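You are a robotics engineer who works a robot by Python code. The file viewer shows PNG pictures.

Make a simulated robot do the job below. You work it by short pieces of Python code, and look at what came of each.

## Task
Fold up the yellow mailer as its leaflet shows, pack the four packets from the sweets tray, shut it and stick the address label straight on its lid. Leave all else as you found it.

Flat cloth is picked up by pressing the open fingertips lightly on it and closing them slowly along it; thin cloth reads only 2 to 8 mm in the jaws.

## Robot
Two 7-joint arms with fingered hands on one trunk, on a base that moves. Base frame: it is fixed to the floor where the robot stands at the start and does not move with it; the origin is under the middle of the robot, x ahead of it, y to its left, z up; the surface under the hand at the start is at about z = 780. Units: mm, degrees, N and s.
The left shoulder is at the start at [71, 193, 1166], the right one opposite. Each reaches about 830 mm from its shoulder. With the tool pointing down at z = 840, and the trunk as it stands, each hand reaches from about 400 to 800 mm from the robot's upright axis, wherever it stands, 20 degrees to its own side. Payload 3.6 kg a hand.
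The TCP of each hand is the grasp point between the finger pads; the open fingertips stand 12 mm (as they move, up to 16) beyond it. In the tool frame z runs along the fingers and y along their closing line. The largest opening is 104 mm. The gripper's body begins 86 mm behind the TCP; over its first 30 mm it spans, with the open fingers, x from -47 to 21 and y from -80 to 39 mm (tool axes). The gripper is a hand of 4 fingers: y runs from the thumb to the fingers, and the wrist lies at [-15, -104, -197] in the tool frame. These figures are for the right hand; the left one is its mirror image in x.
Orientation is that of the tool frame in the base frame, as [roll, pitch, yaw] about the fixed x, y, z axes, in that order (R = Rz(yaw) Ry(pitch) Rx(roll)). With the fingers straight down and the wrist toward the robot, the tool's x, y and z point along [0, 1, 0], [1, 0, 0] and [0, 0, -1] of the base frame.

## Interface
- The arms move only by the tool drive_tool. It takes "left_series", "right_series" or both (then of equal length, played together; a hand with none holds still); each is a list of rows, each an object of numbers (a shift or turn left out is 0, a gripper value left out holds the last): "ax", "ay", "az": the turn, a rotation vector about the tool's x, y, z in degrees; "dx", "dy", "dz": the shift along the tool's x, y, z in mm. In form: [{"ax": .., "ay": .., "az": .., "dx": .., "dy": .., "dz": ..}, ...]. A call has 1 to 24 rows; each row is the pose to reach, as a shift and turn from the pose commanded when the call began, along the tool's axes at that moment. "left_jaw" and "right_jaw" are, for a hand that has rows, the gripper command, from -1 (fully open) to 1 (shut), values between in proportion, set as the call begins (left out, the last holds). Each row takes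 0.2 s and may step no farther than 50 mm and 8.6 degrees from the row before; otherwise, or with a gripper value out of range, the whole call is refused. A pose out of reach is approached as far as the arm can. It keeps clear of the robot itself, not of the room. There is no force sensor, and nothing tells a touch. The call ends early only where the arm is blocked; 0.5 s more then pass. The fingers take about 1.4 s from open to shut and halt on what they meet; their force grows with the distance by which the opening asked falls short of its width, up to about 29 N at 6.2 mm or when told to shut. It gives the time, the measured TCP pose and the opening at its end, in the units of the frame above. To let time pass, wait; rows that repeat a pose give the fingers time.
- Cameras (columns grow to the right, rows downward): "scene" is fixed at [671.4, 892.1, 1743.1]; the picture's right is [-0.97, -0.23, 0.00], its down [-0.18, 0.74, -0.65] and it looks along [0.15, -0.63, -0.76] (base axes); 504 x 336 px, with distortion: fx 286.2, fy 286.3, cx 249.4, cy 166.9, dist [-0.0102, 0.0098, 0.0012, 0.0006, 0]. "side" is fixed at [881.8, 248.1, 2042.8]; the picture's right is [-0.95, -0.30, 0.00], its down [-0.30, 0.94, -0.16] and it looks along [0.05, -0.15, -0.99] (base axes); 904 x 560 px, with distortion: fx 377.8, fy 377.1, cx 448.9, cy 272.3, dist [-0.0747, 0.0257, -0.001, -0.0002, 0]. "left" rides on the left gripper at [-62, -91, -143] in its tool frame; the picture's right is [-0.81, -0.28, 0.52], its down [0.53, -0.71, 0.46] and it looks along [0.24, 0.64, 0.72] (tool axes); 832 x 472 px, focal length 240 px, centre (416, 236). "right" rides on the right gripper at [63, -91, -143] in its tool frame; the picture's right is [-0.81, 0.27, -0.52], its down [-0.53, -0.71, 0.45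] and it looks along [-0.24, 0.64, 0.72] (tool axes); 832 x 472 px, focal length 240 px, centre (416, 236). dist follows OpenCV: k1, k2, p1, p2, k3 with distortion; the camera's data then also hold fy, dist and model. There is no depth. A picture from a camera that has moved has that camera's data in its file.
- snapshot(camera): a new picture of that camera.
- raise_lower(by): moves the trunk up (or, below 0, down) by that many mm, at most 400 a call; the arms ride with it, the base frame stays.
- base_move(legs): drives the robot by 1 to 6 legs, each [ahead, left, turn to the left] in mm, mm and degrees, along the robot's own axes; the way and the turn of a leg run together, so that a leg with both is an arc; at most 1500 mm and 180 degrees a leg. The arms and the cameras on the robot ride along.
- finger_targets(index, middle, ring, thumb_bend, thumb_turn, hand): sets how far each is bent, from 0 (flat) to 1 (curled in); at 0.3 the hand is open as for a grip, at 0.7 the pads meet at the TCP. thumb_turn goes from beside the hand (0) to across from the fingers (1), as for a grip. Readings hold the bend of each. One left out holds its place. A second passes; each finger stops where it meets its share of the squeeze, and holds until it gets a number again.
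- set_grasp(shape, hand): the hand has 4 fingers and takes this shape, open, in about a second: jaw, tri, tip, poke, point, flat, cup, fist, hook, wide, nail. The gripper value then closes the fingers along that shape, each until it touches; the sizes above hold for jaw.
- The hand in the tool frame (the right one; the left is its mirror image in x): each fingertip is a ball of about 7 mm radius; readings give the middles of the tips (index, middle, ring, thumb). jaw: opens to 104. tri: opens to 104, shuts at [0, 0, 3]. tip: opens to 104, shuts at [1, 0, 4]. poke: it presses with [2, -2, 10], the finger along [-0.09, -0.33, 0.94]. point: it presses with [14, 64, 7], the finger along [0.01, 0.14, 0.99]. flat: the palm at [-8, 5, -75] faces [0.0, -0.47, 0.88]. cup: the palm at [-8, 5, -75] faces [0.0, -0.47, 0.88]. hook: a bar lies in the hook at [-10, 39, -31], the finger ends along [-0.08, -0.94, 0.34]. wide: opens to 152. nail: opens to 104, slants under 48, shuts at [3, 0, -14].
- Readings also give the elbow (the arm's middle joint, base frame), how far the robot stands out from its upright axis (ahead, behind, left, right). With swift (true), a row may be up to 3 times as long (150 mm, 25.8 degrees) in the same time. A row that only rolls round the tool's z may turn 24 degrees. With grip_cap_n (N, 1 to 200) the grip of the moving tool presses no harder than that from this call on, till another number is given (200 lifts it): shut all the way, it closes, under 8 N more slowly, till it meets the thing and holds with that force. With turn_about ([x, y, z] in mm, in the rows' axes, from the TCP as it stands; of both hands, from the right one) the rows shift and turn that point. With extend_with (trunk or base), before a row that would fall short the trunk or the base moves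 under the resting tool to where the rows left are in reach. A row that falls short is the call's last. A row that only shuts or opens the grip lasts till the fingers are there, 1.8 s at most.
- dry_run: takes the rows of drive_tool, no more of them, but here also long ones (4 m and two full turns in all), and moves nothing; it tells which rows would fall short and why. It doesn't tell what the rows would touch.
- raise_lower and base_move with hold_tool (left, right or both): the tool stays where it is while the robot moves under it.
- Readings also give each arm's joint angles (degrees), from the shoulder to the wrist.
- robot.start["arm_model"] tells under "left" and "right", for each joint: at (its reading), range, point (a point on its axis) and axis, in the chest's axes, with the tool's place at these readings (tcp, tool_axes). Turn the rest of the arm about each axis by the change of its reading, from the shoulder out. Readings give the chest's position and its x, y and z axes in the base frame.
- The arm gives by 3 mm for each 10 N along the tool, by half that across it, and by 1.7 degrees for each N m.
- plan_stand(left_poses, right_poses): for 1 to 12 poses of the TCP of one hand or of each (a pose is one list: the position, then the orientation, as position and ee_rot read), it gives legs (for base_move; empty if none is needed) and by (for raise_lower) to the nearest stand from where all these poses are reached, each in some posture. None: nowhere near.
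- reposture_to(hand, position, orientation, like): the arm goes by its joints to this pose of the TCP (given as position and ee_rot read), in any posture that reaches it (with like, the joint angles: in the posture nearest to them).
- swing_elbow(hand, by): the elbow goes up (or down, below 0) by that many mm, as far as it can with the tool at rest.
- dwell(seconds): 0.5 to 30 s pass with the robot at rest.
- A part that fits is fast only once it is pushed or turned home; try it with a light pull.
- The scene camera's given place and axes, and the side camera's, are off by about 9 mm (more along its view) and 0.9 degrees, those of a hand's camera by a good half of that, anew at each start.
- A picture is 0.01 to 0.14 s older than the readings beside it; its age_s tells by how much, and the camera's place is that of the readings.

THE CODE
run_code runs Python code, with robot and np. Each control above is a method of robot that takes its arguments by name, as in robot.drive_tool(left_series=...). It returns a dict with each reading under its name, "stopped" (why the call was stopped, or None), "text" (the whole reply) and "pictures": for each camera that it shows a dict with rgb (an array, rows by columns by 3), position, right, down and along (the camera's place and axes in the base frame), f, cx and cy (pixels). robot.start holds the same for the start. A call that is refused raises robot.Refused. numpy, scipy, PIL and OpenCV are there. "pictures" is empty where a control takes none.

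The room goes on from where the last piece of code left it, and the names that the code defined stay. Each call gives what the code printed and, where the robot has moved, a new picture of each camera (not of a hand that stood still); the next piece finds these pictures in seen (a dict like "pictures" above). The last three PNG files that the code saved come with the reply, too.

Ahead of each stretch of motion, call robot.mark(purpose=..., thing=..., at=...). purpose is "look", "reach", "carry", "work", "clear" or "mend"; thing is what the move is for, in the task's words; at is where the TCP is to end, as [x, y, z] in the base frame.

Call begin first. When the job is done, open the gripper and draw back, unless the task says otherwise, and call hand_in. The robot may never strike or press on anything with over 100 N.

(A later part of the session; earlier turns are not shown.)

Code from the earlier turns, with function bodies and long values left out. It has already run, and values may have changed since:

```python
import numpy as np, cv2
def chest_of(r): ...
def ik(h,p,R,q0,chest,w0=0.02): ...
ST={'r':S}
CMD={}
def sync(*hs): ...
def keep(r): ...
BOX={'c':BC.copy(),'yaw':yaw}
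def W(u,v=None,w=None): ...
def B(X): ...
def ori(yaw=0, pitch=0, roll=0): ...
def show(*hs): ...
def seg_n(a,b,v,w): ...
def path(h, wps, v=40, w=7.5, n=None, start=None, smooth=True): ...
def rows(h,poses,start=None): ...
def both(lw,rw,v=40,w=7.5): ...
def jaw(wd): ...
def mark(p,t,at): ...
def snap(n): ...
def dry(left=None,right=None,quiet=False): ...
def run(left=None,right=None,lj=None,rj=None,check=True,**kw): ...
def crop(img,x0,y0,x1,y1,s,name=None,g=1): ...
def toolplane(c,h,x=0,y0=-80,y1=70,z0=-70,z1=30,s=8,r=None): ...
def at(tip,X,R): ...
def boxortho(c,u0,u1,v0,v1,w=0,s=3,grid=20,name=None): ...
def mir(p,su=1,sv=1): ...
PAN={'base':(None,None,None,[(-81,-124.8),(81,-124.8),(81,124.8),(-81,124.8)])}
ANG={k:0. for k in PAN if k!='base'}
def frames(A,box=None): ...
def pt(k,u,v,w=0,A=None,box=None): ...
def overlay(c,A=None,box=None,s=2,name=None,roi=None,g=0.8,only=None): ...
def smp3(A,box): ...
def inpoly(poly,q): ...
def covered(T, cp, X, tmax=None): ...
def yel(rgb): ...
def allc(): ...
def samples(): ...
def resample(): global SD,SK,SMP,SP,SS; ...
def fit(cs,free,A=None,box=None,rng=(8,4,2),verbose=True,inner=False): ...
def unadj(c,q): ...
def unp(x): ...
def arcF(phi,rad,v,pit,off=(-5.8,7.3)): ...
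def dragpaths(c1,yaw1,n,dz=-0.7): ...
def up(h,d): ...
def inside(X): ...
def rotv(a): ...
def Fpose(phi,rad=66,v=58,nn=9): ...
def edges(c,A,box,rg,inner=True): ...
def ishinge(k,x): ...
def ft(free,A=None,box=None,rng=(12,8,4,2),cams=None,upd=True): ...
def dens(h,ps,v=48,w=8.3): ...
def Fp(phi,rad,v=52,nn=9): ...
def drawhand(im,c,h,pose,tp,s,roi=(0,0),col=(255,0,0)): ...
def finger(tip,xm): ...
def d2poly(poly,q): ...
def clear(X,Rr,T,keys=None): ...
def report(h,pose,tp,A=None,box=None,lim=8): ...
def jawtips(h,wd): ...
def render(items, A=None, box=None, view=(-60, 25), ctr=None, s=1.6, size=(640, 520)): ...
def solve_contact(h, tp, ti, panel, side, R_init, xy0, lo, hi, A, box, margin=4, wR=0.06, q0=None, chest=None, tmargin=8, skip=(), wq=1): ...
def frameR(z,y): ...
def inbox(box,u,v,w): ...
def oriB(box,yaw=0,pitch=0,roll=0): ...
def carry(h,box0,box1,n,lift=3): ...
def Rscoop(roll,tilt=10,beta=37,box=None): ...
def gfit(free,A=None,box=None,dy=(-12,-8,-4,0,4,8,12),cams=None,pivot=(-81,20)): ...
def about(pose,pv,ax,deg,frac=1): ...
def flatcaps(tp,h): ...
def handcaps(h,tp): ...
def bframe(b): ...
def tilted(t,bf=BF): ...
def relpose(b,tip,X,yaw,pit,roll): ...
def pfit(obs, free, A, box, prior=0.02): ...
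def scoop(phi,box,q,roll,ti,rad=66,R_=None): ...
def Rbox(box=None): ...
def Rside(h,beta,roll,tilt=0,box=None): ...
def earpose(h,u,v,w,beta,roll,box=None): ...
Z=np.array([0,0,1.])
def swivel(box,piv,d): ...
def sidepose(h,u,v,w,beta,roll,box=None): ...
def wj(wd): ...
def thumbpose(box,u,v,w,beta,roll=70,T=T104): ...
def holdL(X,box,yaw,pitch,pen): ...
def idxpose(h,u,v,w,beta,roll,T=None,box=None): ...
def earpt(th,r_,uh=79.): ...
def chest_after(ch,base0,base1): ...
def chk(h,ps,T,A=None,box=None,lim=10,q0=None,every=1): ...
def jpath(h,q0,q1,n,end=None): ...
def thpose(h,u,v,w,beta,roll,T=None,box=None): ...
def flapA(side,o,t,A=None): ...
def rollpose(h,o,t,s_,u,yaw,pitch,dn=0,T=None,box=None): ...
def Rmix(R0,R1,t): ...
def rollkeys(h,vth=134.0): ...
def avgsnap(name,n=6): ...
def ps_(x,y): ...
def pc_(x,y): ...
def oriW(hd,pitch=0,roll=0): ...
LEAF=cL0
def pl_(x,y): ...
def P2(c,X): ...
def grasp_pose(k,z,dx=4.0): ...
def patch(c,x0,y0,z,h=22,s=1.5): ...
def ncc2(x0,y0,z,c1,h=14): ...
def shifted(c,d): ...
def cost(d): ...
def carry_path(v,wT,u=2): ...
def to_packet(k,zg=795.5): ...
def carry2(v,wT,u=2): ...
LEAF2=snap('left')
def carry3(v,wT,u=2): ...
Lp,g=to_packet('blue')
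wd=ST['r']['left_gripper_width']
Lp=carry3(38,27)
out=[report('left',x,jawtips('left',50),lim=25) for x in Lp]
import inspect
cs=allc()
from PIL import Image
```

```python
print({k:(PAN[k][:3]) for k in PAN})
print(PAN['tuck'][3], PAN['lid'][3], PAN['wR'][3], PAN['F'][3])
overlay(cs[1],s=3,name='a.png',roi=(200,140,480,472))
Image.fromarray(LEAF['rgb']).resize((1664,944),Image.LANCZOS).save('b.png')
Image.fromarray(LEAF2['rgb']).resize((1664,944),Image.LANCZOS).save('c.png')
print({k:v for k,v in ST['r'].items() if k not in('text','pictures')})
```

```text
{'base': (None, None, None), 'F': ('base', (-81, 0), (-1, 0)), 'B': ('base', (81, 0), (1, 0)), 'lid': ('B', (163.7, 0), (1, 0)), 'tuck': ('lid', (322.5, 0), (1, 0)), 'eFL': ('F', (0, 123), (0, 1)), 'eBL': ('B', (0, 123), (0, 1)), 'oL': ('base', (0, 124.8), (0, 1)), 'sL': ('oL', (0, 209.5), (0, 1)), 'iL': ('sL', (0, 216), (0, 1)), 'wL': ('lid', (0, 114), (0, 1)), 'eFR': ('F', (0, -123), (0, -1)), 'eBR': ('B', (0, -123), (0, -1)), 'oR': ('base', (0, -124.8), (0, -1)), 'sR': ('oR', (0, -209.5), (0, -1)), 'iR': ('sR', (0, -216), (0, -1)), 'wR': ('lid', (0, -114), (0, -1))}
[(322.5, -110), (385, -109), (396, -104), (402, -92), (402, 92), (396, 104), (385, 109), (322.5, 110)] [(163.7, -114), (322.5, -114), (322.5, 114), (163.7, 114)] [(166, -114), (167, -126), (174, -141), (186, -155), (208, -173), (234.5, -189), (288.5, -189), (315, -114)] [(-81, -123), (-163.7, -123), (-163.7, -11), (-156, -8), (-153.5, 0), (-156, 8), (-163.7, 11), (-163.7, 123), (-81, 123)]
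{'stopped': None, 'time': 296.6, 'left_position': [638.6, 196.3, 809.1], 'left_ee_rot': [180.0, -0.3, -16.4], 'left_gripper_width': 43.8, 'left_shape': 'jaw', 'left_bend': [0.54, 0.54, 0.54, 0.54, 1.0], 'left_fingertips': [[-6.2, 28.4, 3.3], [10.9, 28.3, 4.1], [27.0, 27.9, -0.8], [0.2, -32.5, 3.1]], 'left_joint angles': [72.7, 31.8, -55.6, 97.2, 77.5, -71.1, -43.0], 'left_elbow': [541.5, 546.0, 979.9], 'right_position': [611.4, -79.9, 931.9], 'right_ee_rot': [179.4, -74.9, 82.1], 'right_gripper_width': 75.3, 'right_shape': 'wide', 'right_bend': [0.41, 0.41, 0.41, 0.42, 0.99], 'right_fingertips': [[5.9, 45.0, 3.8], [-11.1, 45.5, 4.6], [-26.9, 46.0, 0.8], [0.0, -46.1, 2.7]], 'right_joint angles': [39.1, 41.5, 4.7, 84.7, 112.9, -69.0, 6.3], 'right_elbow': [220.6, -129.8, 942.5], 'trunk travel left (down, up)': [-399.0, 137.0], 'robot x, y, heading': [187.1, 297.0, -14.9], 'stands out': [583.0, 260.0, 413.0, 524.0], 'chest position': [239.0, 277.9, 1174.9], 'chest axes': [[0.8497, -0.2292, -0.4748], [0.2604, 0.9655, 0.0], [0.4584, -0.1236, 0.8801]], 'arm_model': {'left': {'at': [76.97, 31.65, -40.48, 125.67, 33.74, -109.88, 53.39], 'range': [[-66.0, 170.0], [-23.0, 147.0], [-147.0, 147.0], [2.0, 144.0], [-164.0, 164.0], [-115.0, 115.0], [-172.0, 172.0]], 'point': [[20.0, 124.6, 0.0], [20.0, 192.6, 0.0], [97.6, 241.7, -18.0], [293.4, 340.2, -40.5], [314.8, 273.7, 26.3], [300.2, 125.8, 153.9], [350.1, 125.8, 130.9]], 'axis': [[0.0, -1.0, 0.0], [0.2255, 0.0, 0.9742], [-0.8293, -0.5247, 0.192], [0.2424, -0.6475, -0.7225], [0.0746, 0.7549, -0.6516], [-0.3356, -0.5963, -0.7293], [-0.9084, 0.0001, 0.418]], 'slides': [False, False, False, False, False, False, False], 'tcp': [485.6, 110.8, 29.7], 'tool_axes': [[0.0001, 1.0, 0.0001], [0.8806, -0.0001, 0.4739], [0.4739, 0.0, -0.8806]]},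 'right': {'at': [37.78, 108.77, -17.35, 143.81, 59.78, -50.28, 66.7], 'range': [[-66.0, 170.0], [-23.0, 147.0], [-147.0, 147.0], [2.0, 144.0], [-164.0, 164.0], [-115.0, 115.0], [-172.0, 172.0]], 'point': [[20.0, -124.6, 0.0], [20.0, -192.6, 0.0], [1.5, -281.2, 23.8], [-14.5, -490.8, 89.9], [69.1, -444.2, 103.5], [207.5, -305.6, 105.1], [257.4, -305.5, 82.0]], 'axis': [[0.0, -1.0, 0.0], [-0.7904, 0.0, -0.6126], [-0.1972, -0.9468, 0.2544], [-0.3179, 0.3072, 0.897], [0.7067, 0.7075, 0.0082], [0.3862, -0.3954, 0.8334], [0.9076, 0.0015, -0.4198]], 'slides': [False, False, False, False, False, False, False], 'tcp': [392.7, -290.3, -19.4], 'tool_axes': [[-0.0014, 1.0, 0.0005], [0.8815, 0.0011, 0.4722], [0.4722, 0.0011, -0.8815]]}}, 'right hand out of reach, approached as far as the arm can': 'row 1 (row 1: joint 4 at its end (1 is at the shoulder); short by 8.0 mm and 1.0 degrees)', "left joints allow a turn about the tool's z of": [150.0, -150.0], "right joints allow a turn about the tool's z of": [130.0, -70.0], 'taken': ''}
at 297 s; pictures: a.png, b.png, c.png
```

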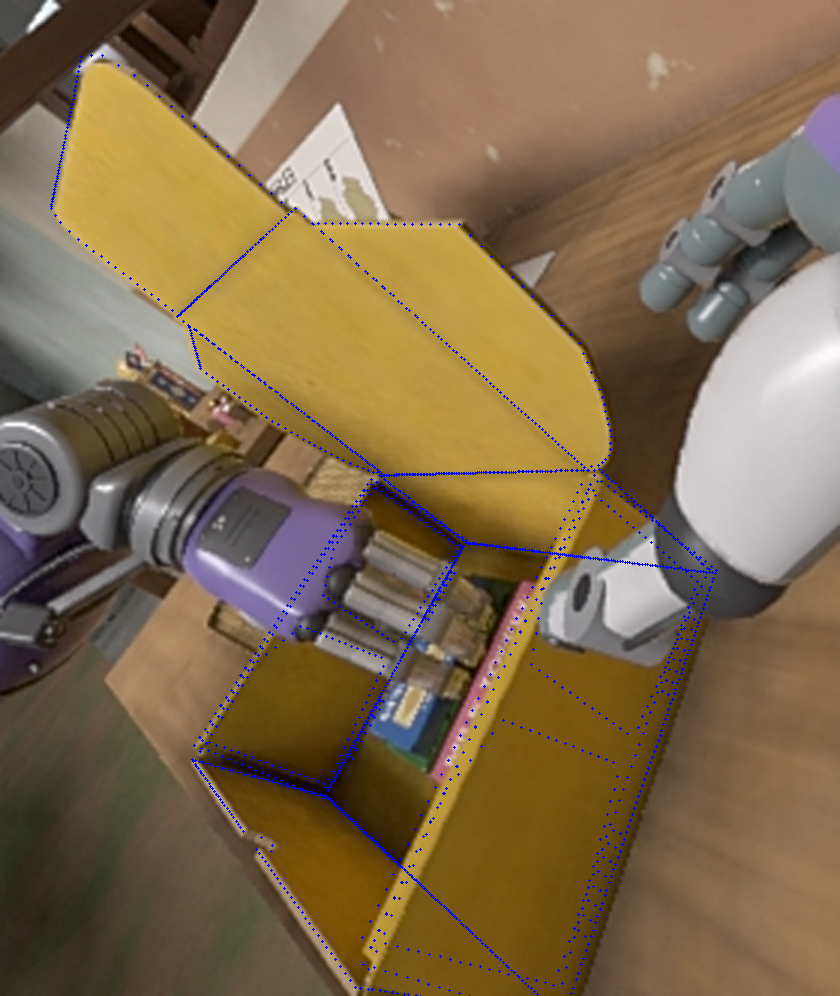

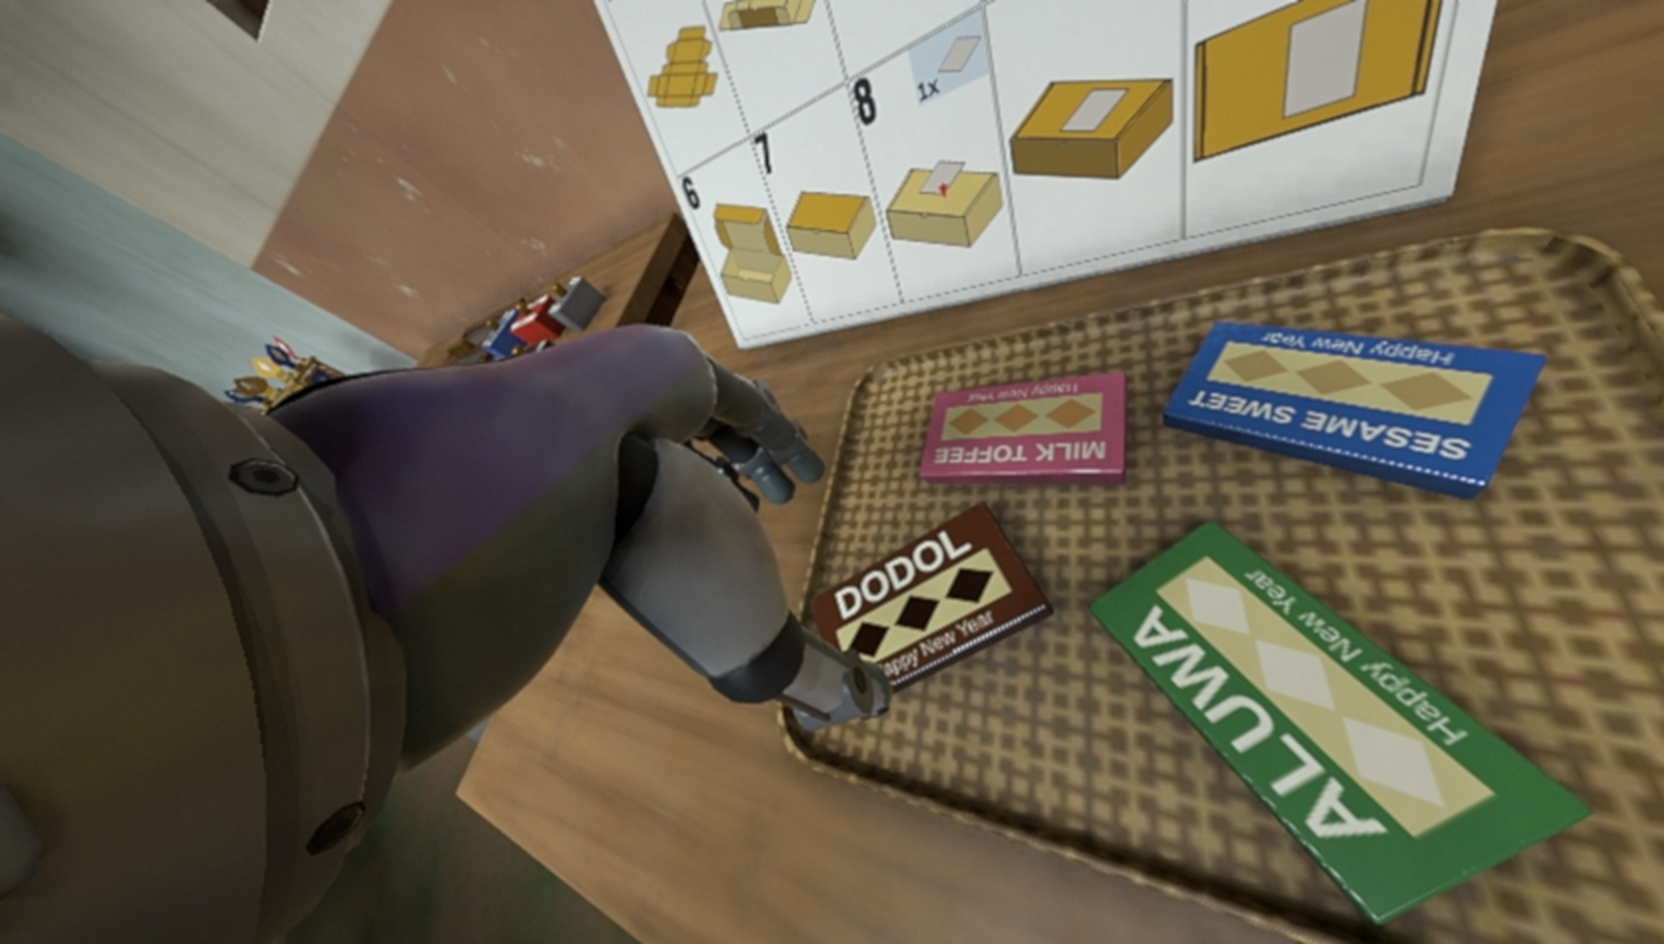

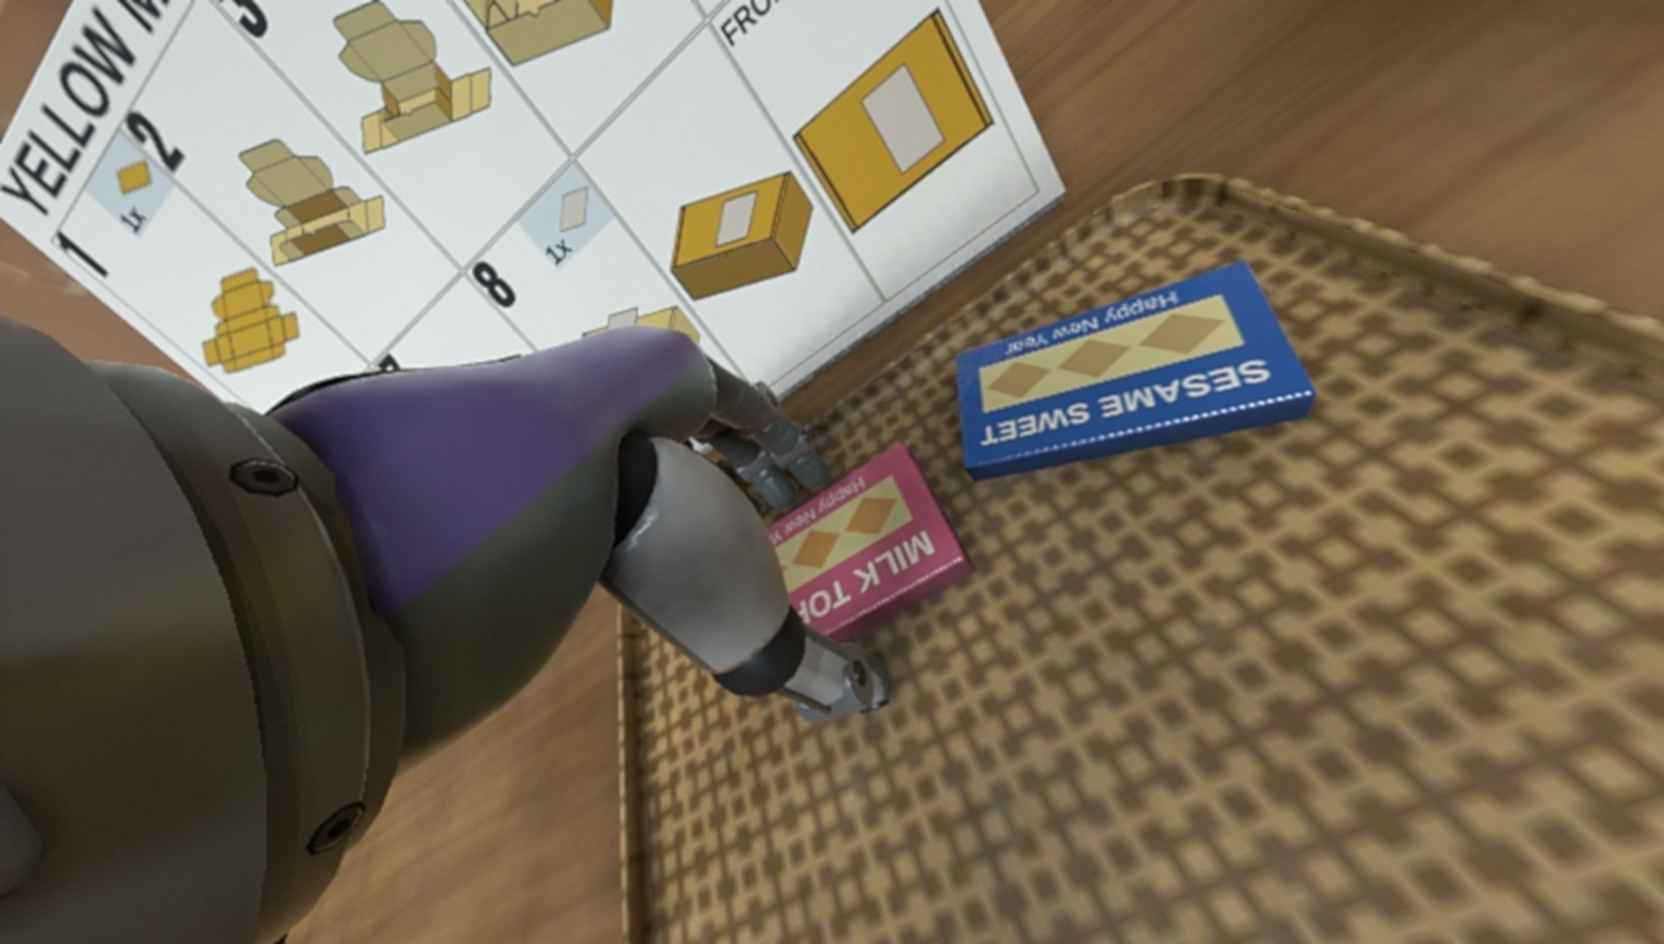

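```python
def wingpt(th,r_,h_=72.,A=None,box=None,side='R'):
    # centre of a 7 mm fingertip on the outer face of the wing, at radius r_, h_ above the lid crease; box coords, right side
    a={**(A or {}),'wR':th}
    return B(pt('wR',163.7+h_,-114-r_,-8.3,a,box))
for th,r_ in [(0,63),(20,61),(45,57),(70,53),(90,50),(110,50),(132,52)]:
    print(th,r_,wingpt(th,r_).round(1))
cl=cs[0]
for z,nm in((15,'a.png'),(29,'b.png')):
    boxortho(cl,-90,90,-100,120,z,4,name=nm) if 'name' in inspect.signature(boxortho).parameters else None
```

```text
0 63 [  99.7 -177.   153.8]
20 61 [  78.4 -174.2  155.2]
45 57 [  57.  -160.2  156.6]
70 53 [  44.5 -139.9  157.4]
90 50 [  41.5 -122.3  157.6]
110 50 [  41.7 -104.7  157.6]
132 52 [ 47.3 -85.4 157.2]
at 297 s; pictures: a.png, b.png
```

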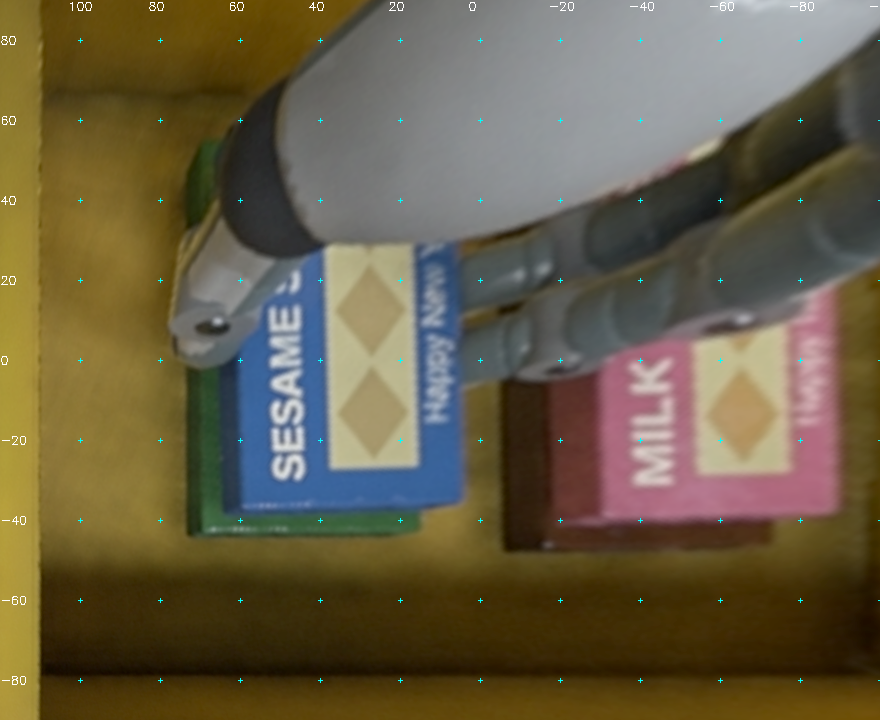

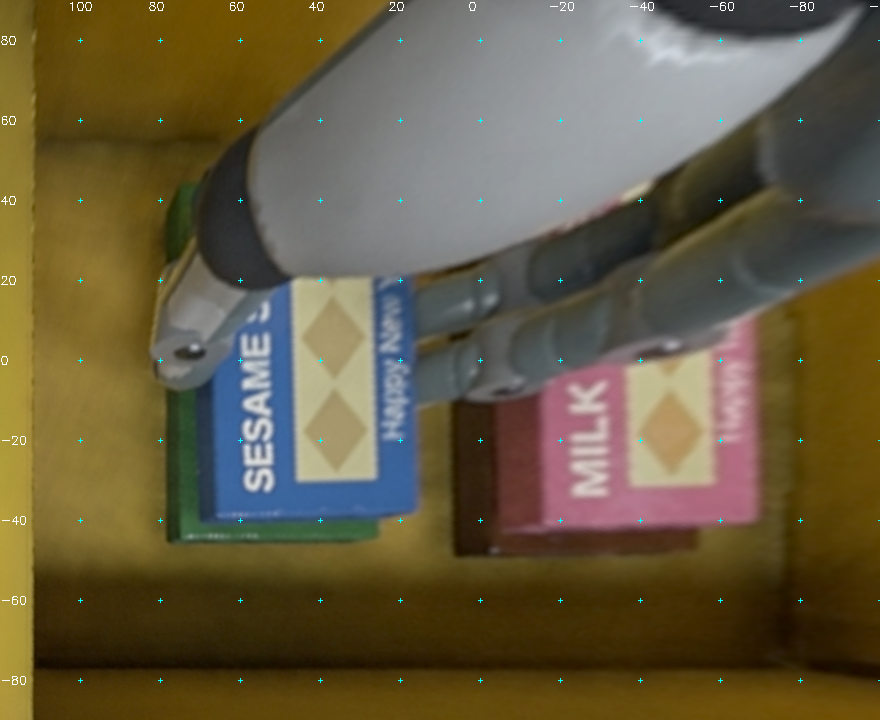

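```python
SW=[(0,63),(12,62),(25,60),(38,58),(51,56),(64,54),(77,52),(90,50),(101,50),(112,50),(122,51),(132,52)]
def sweep(h,sw,beta=8,roll=75,h_=72.):
    out=[]
    for th,r_ in sw:
        u,v,w=wingpt(th,r_,h_); out.append(idxpose(h,u,v,w,beta,roll))
    return out
Sp=sweep('right',SW)
q=np.array(ST['r']['right_joint angles']); c_=chest_of(ST['r'])
for (th,r_),x in zip(SW,Sp):
    q,e1,e2=ik('right',x[0],x[1],q,c_)
    print(th,B(x[0]).round(),q.round(),round(e1,1),report('right',x,jawtips('right',52),{'wR':th},lim=12))
# distance between the hands
Lhold=(W(2,40,5.5),CMD['left'][1])
def hh(pl,tl,pr,tr):
    a,ra,_=handcaps('left',tl); b,rb,_=handcaps('right',tr)
    A_=pl[0]+a@pl[1].T; B_=pr[0]+b@pr[1].T
    return (np.linalg.norm(A_[:,None]-B_[None],axis=2)-ra[:,None]-rb[None]).min()
print('hands',hh(Lhold,jawtips('left',68),Sp[-1],jawtips('right',52)))
print('L',report('left',Lhold,jawtips('left',68),{'wR':132},lim=25))
```

```text
0 [  68. -187.  149.] [ 40.  38.   0.  90. 108. -63.  11.] 0.0 f0-wR:-0 f1-wR:2 f2-wR:12
12 [  55. -186.  150.] [ 37.  39.   2.  93. 108. -62.  12.] 0.0 f0-wR:-0 f1-wR:2
25 [  42. -182.  151.] [ 34.  39.   3.  97. 108. -61.  13.] 0.0 f0-wR:-0 f1-wR:3
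38 [  30. -175.  151.] [ 31.  39.   4. 100. 108. -60.  14.] 0.0 f0-wR:-0 f1-wR:4
51 [  21. -166.  152.] [ 29.  39.   4. 103. 107. -58.  15.] 0.0 f0-wR:-0 f1-wR:4
64 [  15. -155.  153.] [ 28.  39.   4. 106. 105. -57.  17.] 0.0 f0-wR:-0 f1-wR:4
77 [  11. -144.  153.] [ 27.  38.   3. 108. 104. -56.  18.] 0.0 f0-wR:-0 f1-wR:4
90 [  10. -132.  153.] [ 28.  38.   1. 109. 102. -54.  19.] 0.0 f0-wR:-0 f1-wR:4
101 [   9. -123.  153.] [ 28.  37.   0. 110. 101. -53.  21.] 0.0 f0-wR:-0 f1-wR:4 f2-wR:11
112 [  10. -113.  153.] [ 28.  37.  -1. 111.  99. -52.  22.] 0.0 f0-wR:-0 f1-wR:3 f2-wR:9
122 [  12. -104.  153.] [ 29.  36.  -3. 111.  97. -51.  23.] 0.0 f0-wR:-0 f1-wR:3 f2-wR:8
132 [ 15. -95. 152.] [ 30.  35.  -4. 111.  96. -51.  24.] 0.0 f0-wR:-0 f1-wR:2 f2-wR:3
hands 101.43974681837598
L f0-base:-7 f1-base:-7 f2-base:-3 th-base:-7 th-iL:22 f0-table:-4 f1-table:-4 f2-table:-0 th-table:-4
at 297 s; pictures: none, as the robot has not moved
```

```python
mark('reach','right wing of the mailer lid (left hand lets the packet go and holds the box)',idxpose('right',104,-178,154,8,75)[0])
RL=CMD['left'][1]; p0=B(CMD['left'][0])
Lp=[(W(2,38.5,p0[2]),RL),(W(2,39.5,p0[2]),RL),(W(2,40,p0[2]-2),RL),(W(2,40,18),RL),(W(2,40,11),RL),(W(2,40,7),RL),(W(2,40,5.5),RL)]
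Rp=path('right',[idxpose('right',106,-208,154,8,75),idxpose('right',104,-178,154,8,75)],n=7)
r=run(Lp,Rp,lj=jaw(68),rj=wj(52),grip_cap_n=200)
print(B(r['left_position']).round(1),r['left_gripper_width'],r['left_fingertips'])
print(B(r['right_position']).round(1),r['right_gripper_width'],r['right_fingertips'])
cs=allc(); ft(['x','y','yaw','lid','wR'],rng=(6,4,2))
overlay(cs[1],s=3,name='a.png',roi=(200,140,520,472))
```

```text
[ 3.6 39.5 12.1] 67.4 [[-6.4, 41.0, 3.5], [10.5, 39.9, 3.3], [27.0, 41.0, -0.2], [0.2, -43.5, 2.8]]
[  72.7 -187.4  150.2] 52.2 [[6.3, 33.6, 4.3], [-11.4, 33.2, 3.8], [-26.7, 33.8, 0.5], [0.2, -34.4, 3.4]]
n [189, 186, 245, 264] med 0.7 c [625.3 160.8 782. ] yaw -16.81 x=0.7(0.1) y=-1.2(0.1) yaw=-0.1(0.0) lid=0.4(0.1) wR=1.2(0.3)
at 299 s; pictures: scene, right, left, side, a.png
```

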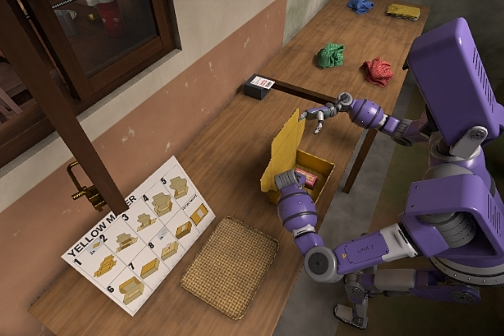

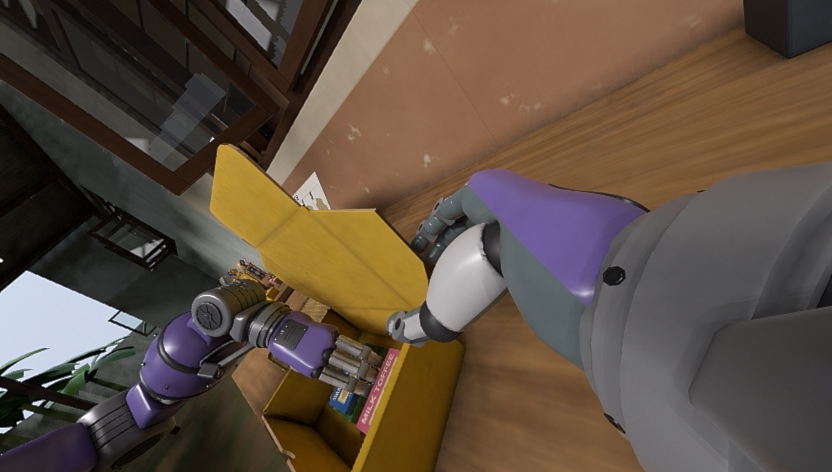

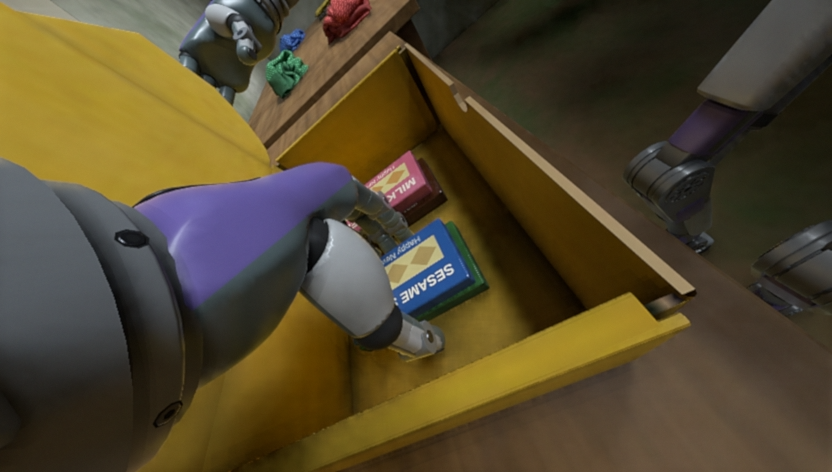

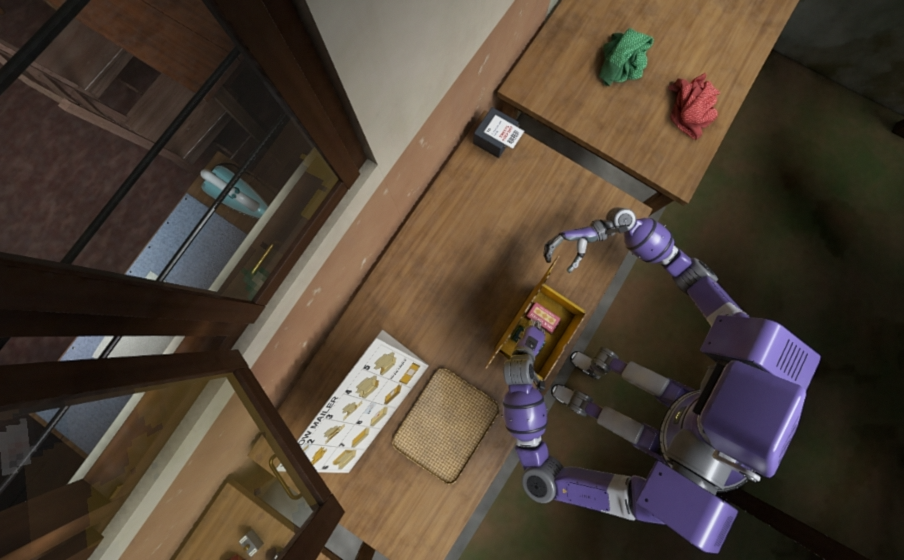

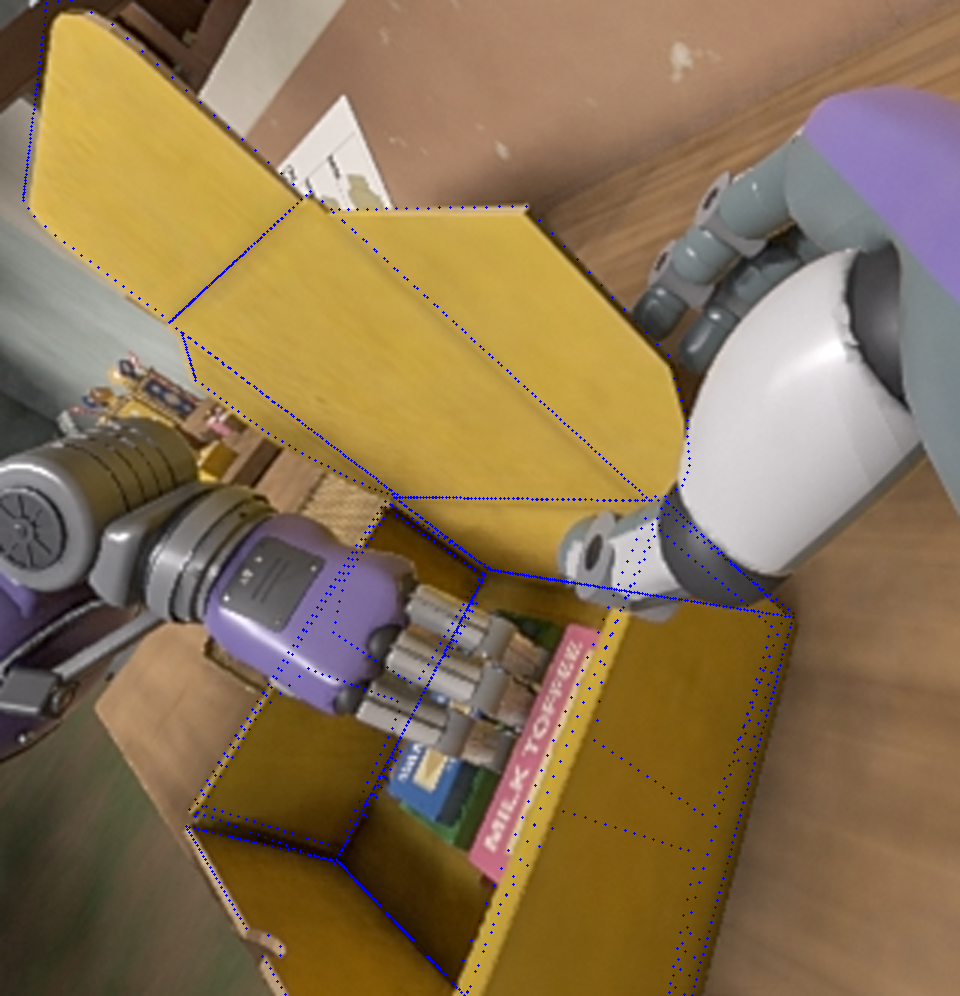

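```python
Sp=sweep('right',SW)
mark('work','right wing of the mailer lid',Sp[-1][0])
r=run(None,Sp)
print(B(r['right_position']).round(1),B(Sp[-1][0]).round(1),r['right_gripper_width'])
cs=allc(); ANG['wR']=130
ft(['x','y','yaw','lid','wR'],rng=(12,8,4,2))
overlay(cs[1],s=3,name='a.png',roi=(180,60,560,472)); overlay(cs[0],s=2,name='b.png',roi=(0,0,600,400))
```

```text
[ 16.4 -97.1 154. ] [ 15.1 -95.3 152.3] 51.9
n [174, 176, 166, 271] med 0.7 c [625.3 161.1 782. ] yaw -16.51 x=0.0(0.1) y=0.3(0.1) yaw=0.3(0.1) lid=-2.2(0.1) wR=130.6(0.3)
at 302 s; pictures: scene, right, left, side, a.png, b.png
```

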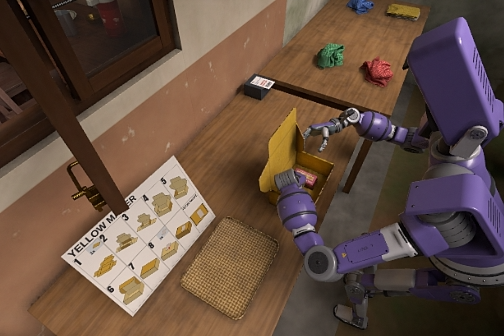

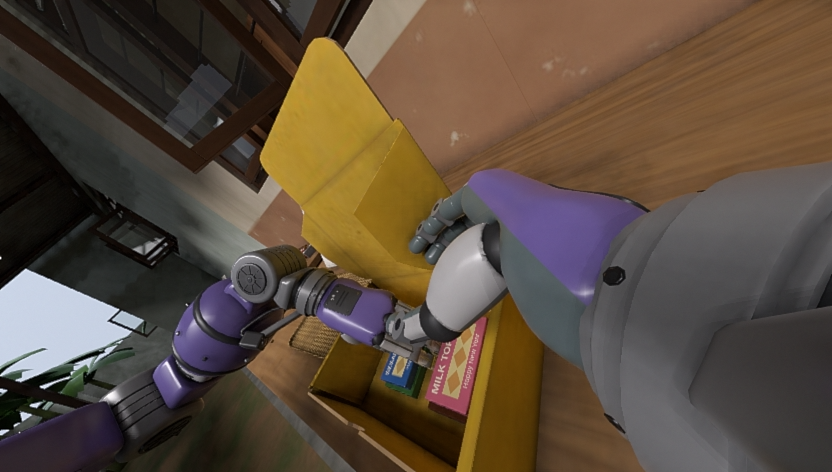

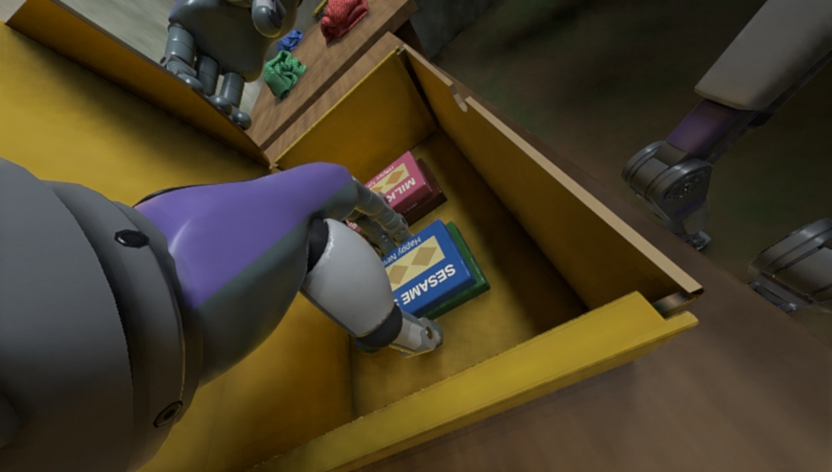

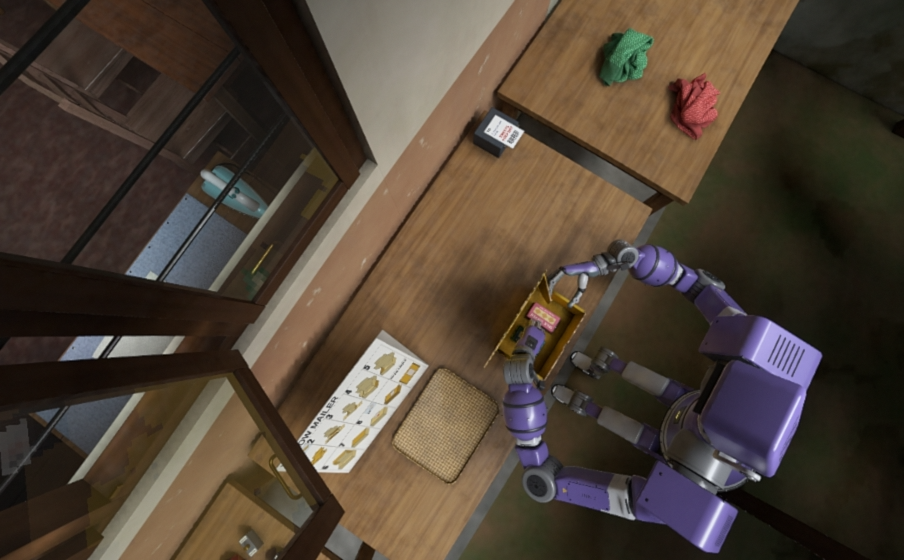

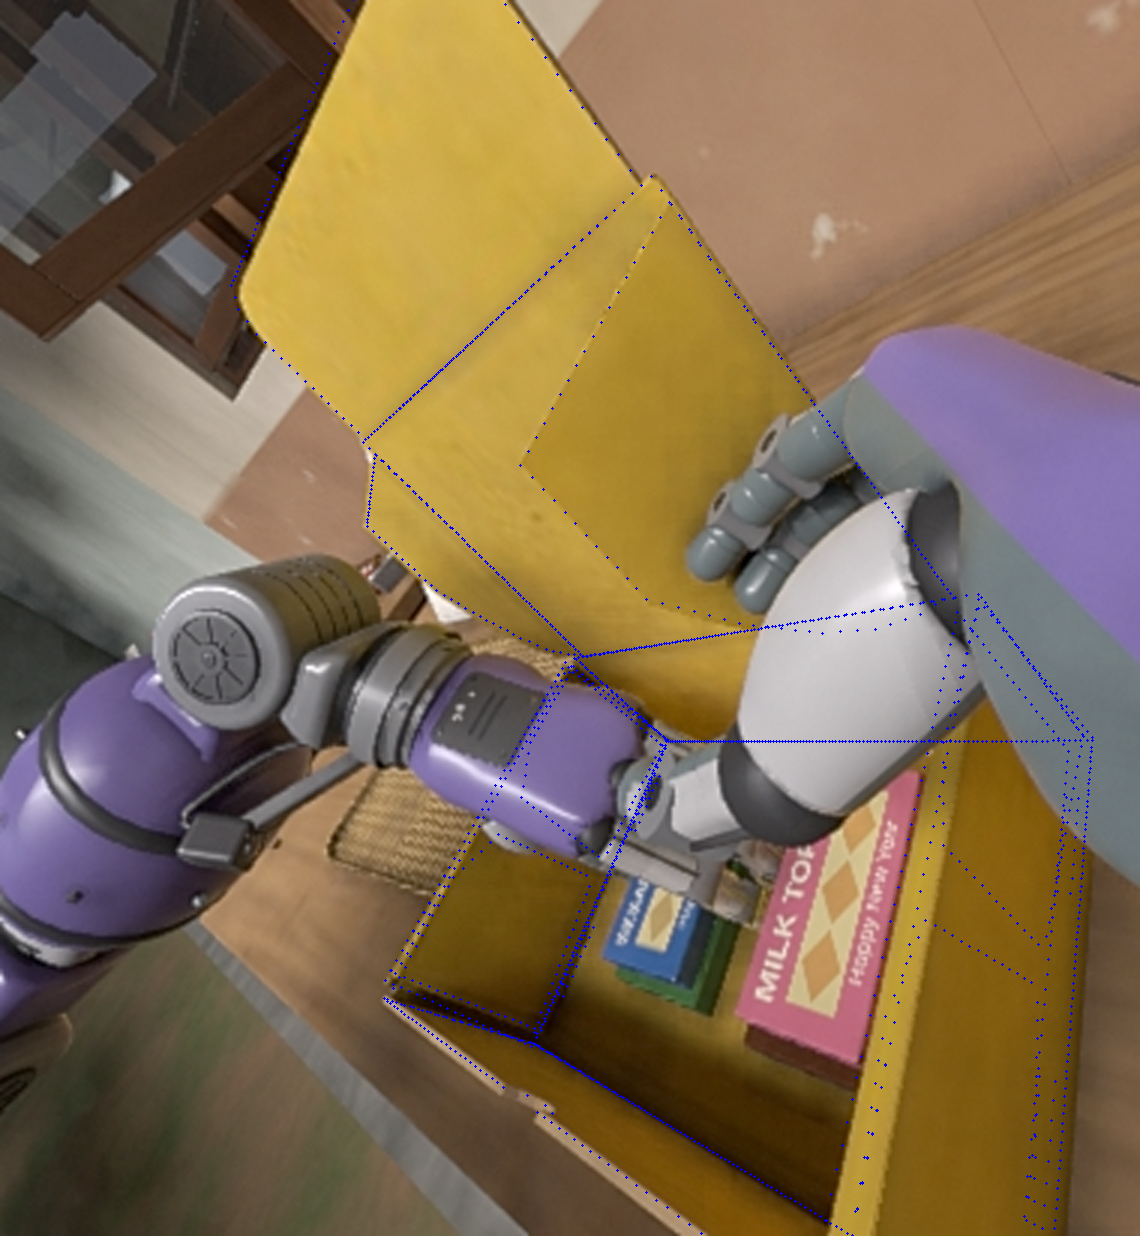

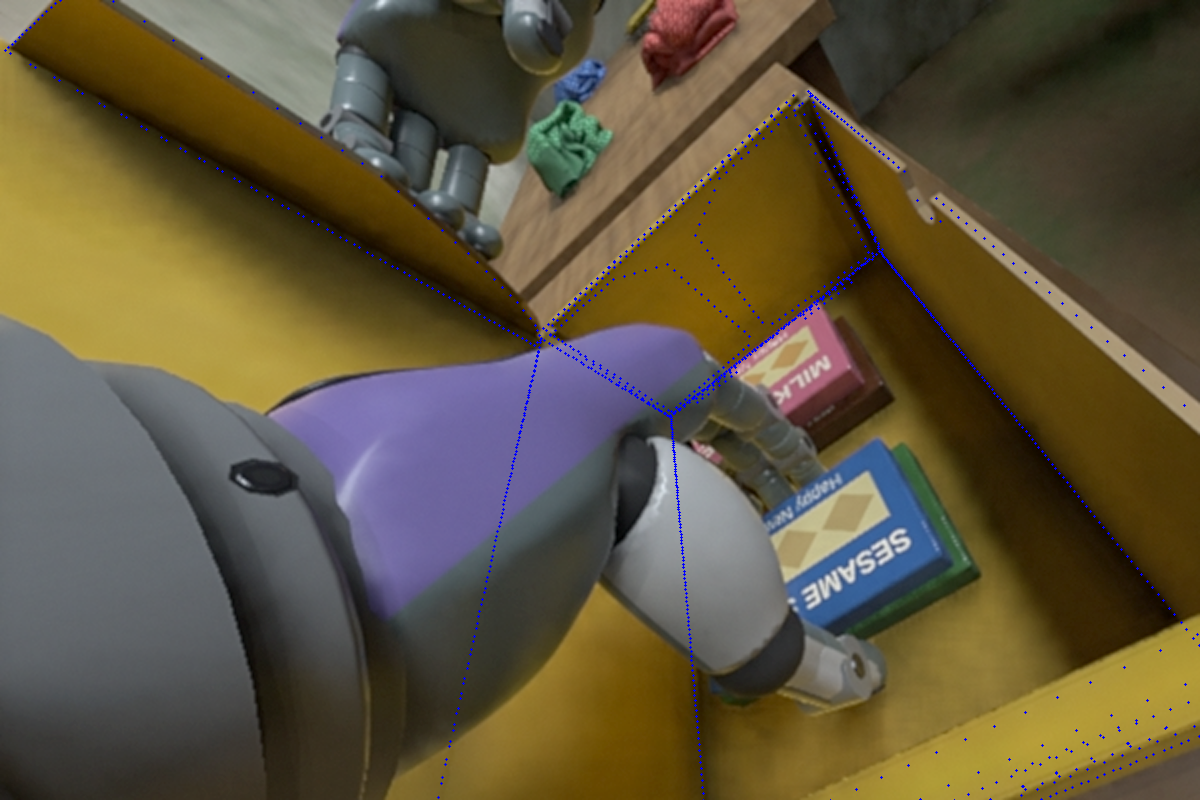

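```python
ANG['lid']=0
Rp=sweep('right',[(120,52),(105,52),(90,54),(78,58)])
mark('clear','right wing of the mailer lid',Rp[-1][0])
r=run(None,Rp)
cs=allc(); ANG['wR']=87
ft(['x','y','yaw','lid','wR'],rng=(12,8,4,2))
overlay(cs[1],s=3,name='a.png',roi=(180,60,560,472)); overlay(cs[0],s=2,name='b.png',roi=(0,0,600,400))
```

```text
n [182, 174, 238, 295] med 0.61 c [625.1 161.1 782. ] yaw -16.66 x=-0.2(0.1) y=-0.0(0.1) yaw=-0.2(0.0) lid=-0.2(0.1) wR=87.0(0.5)
at 303 s; pictures: scene, right, side, a.png, b.png
```

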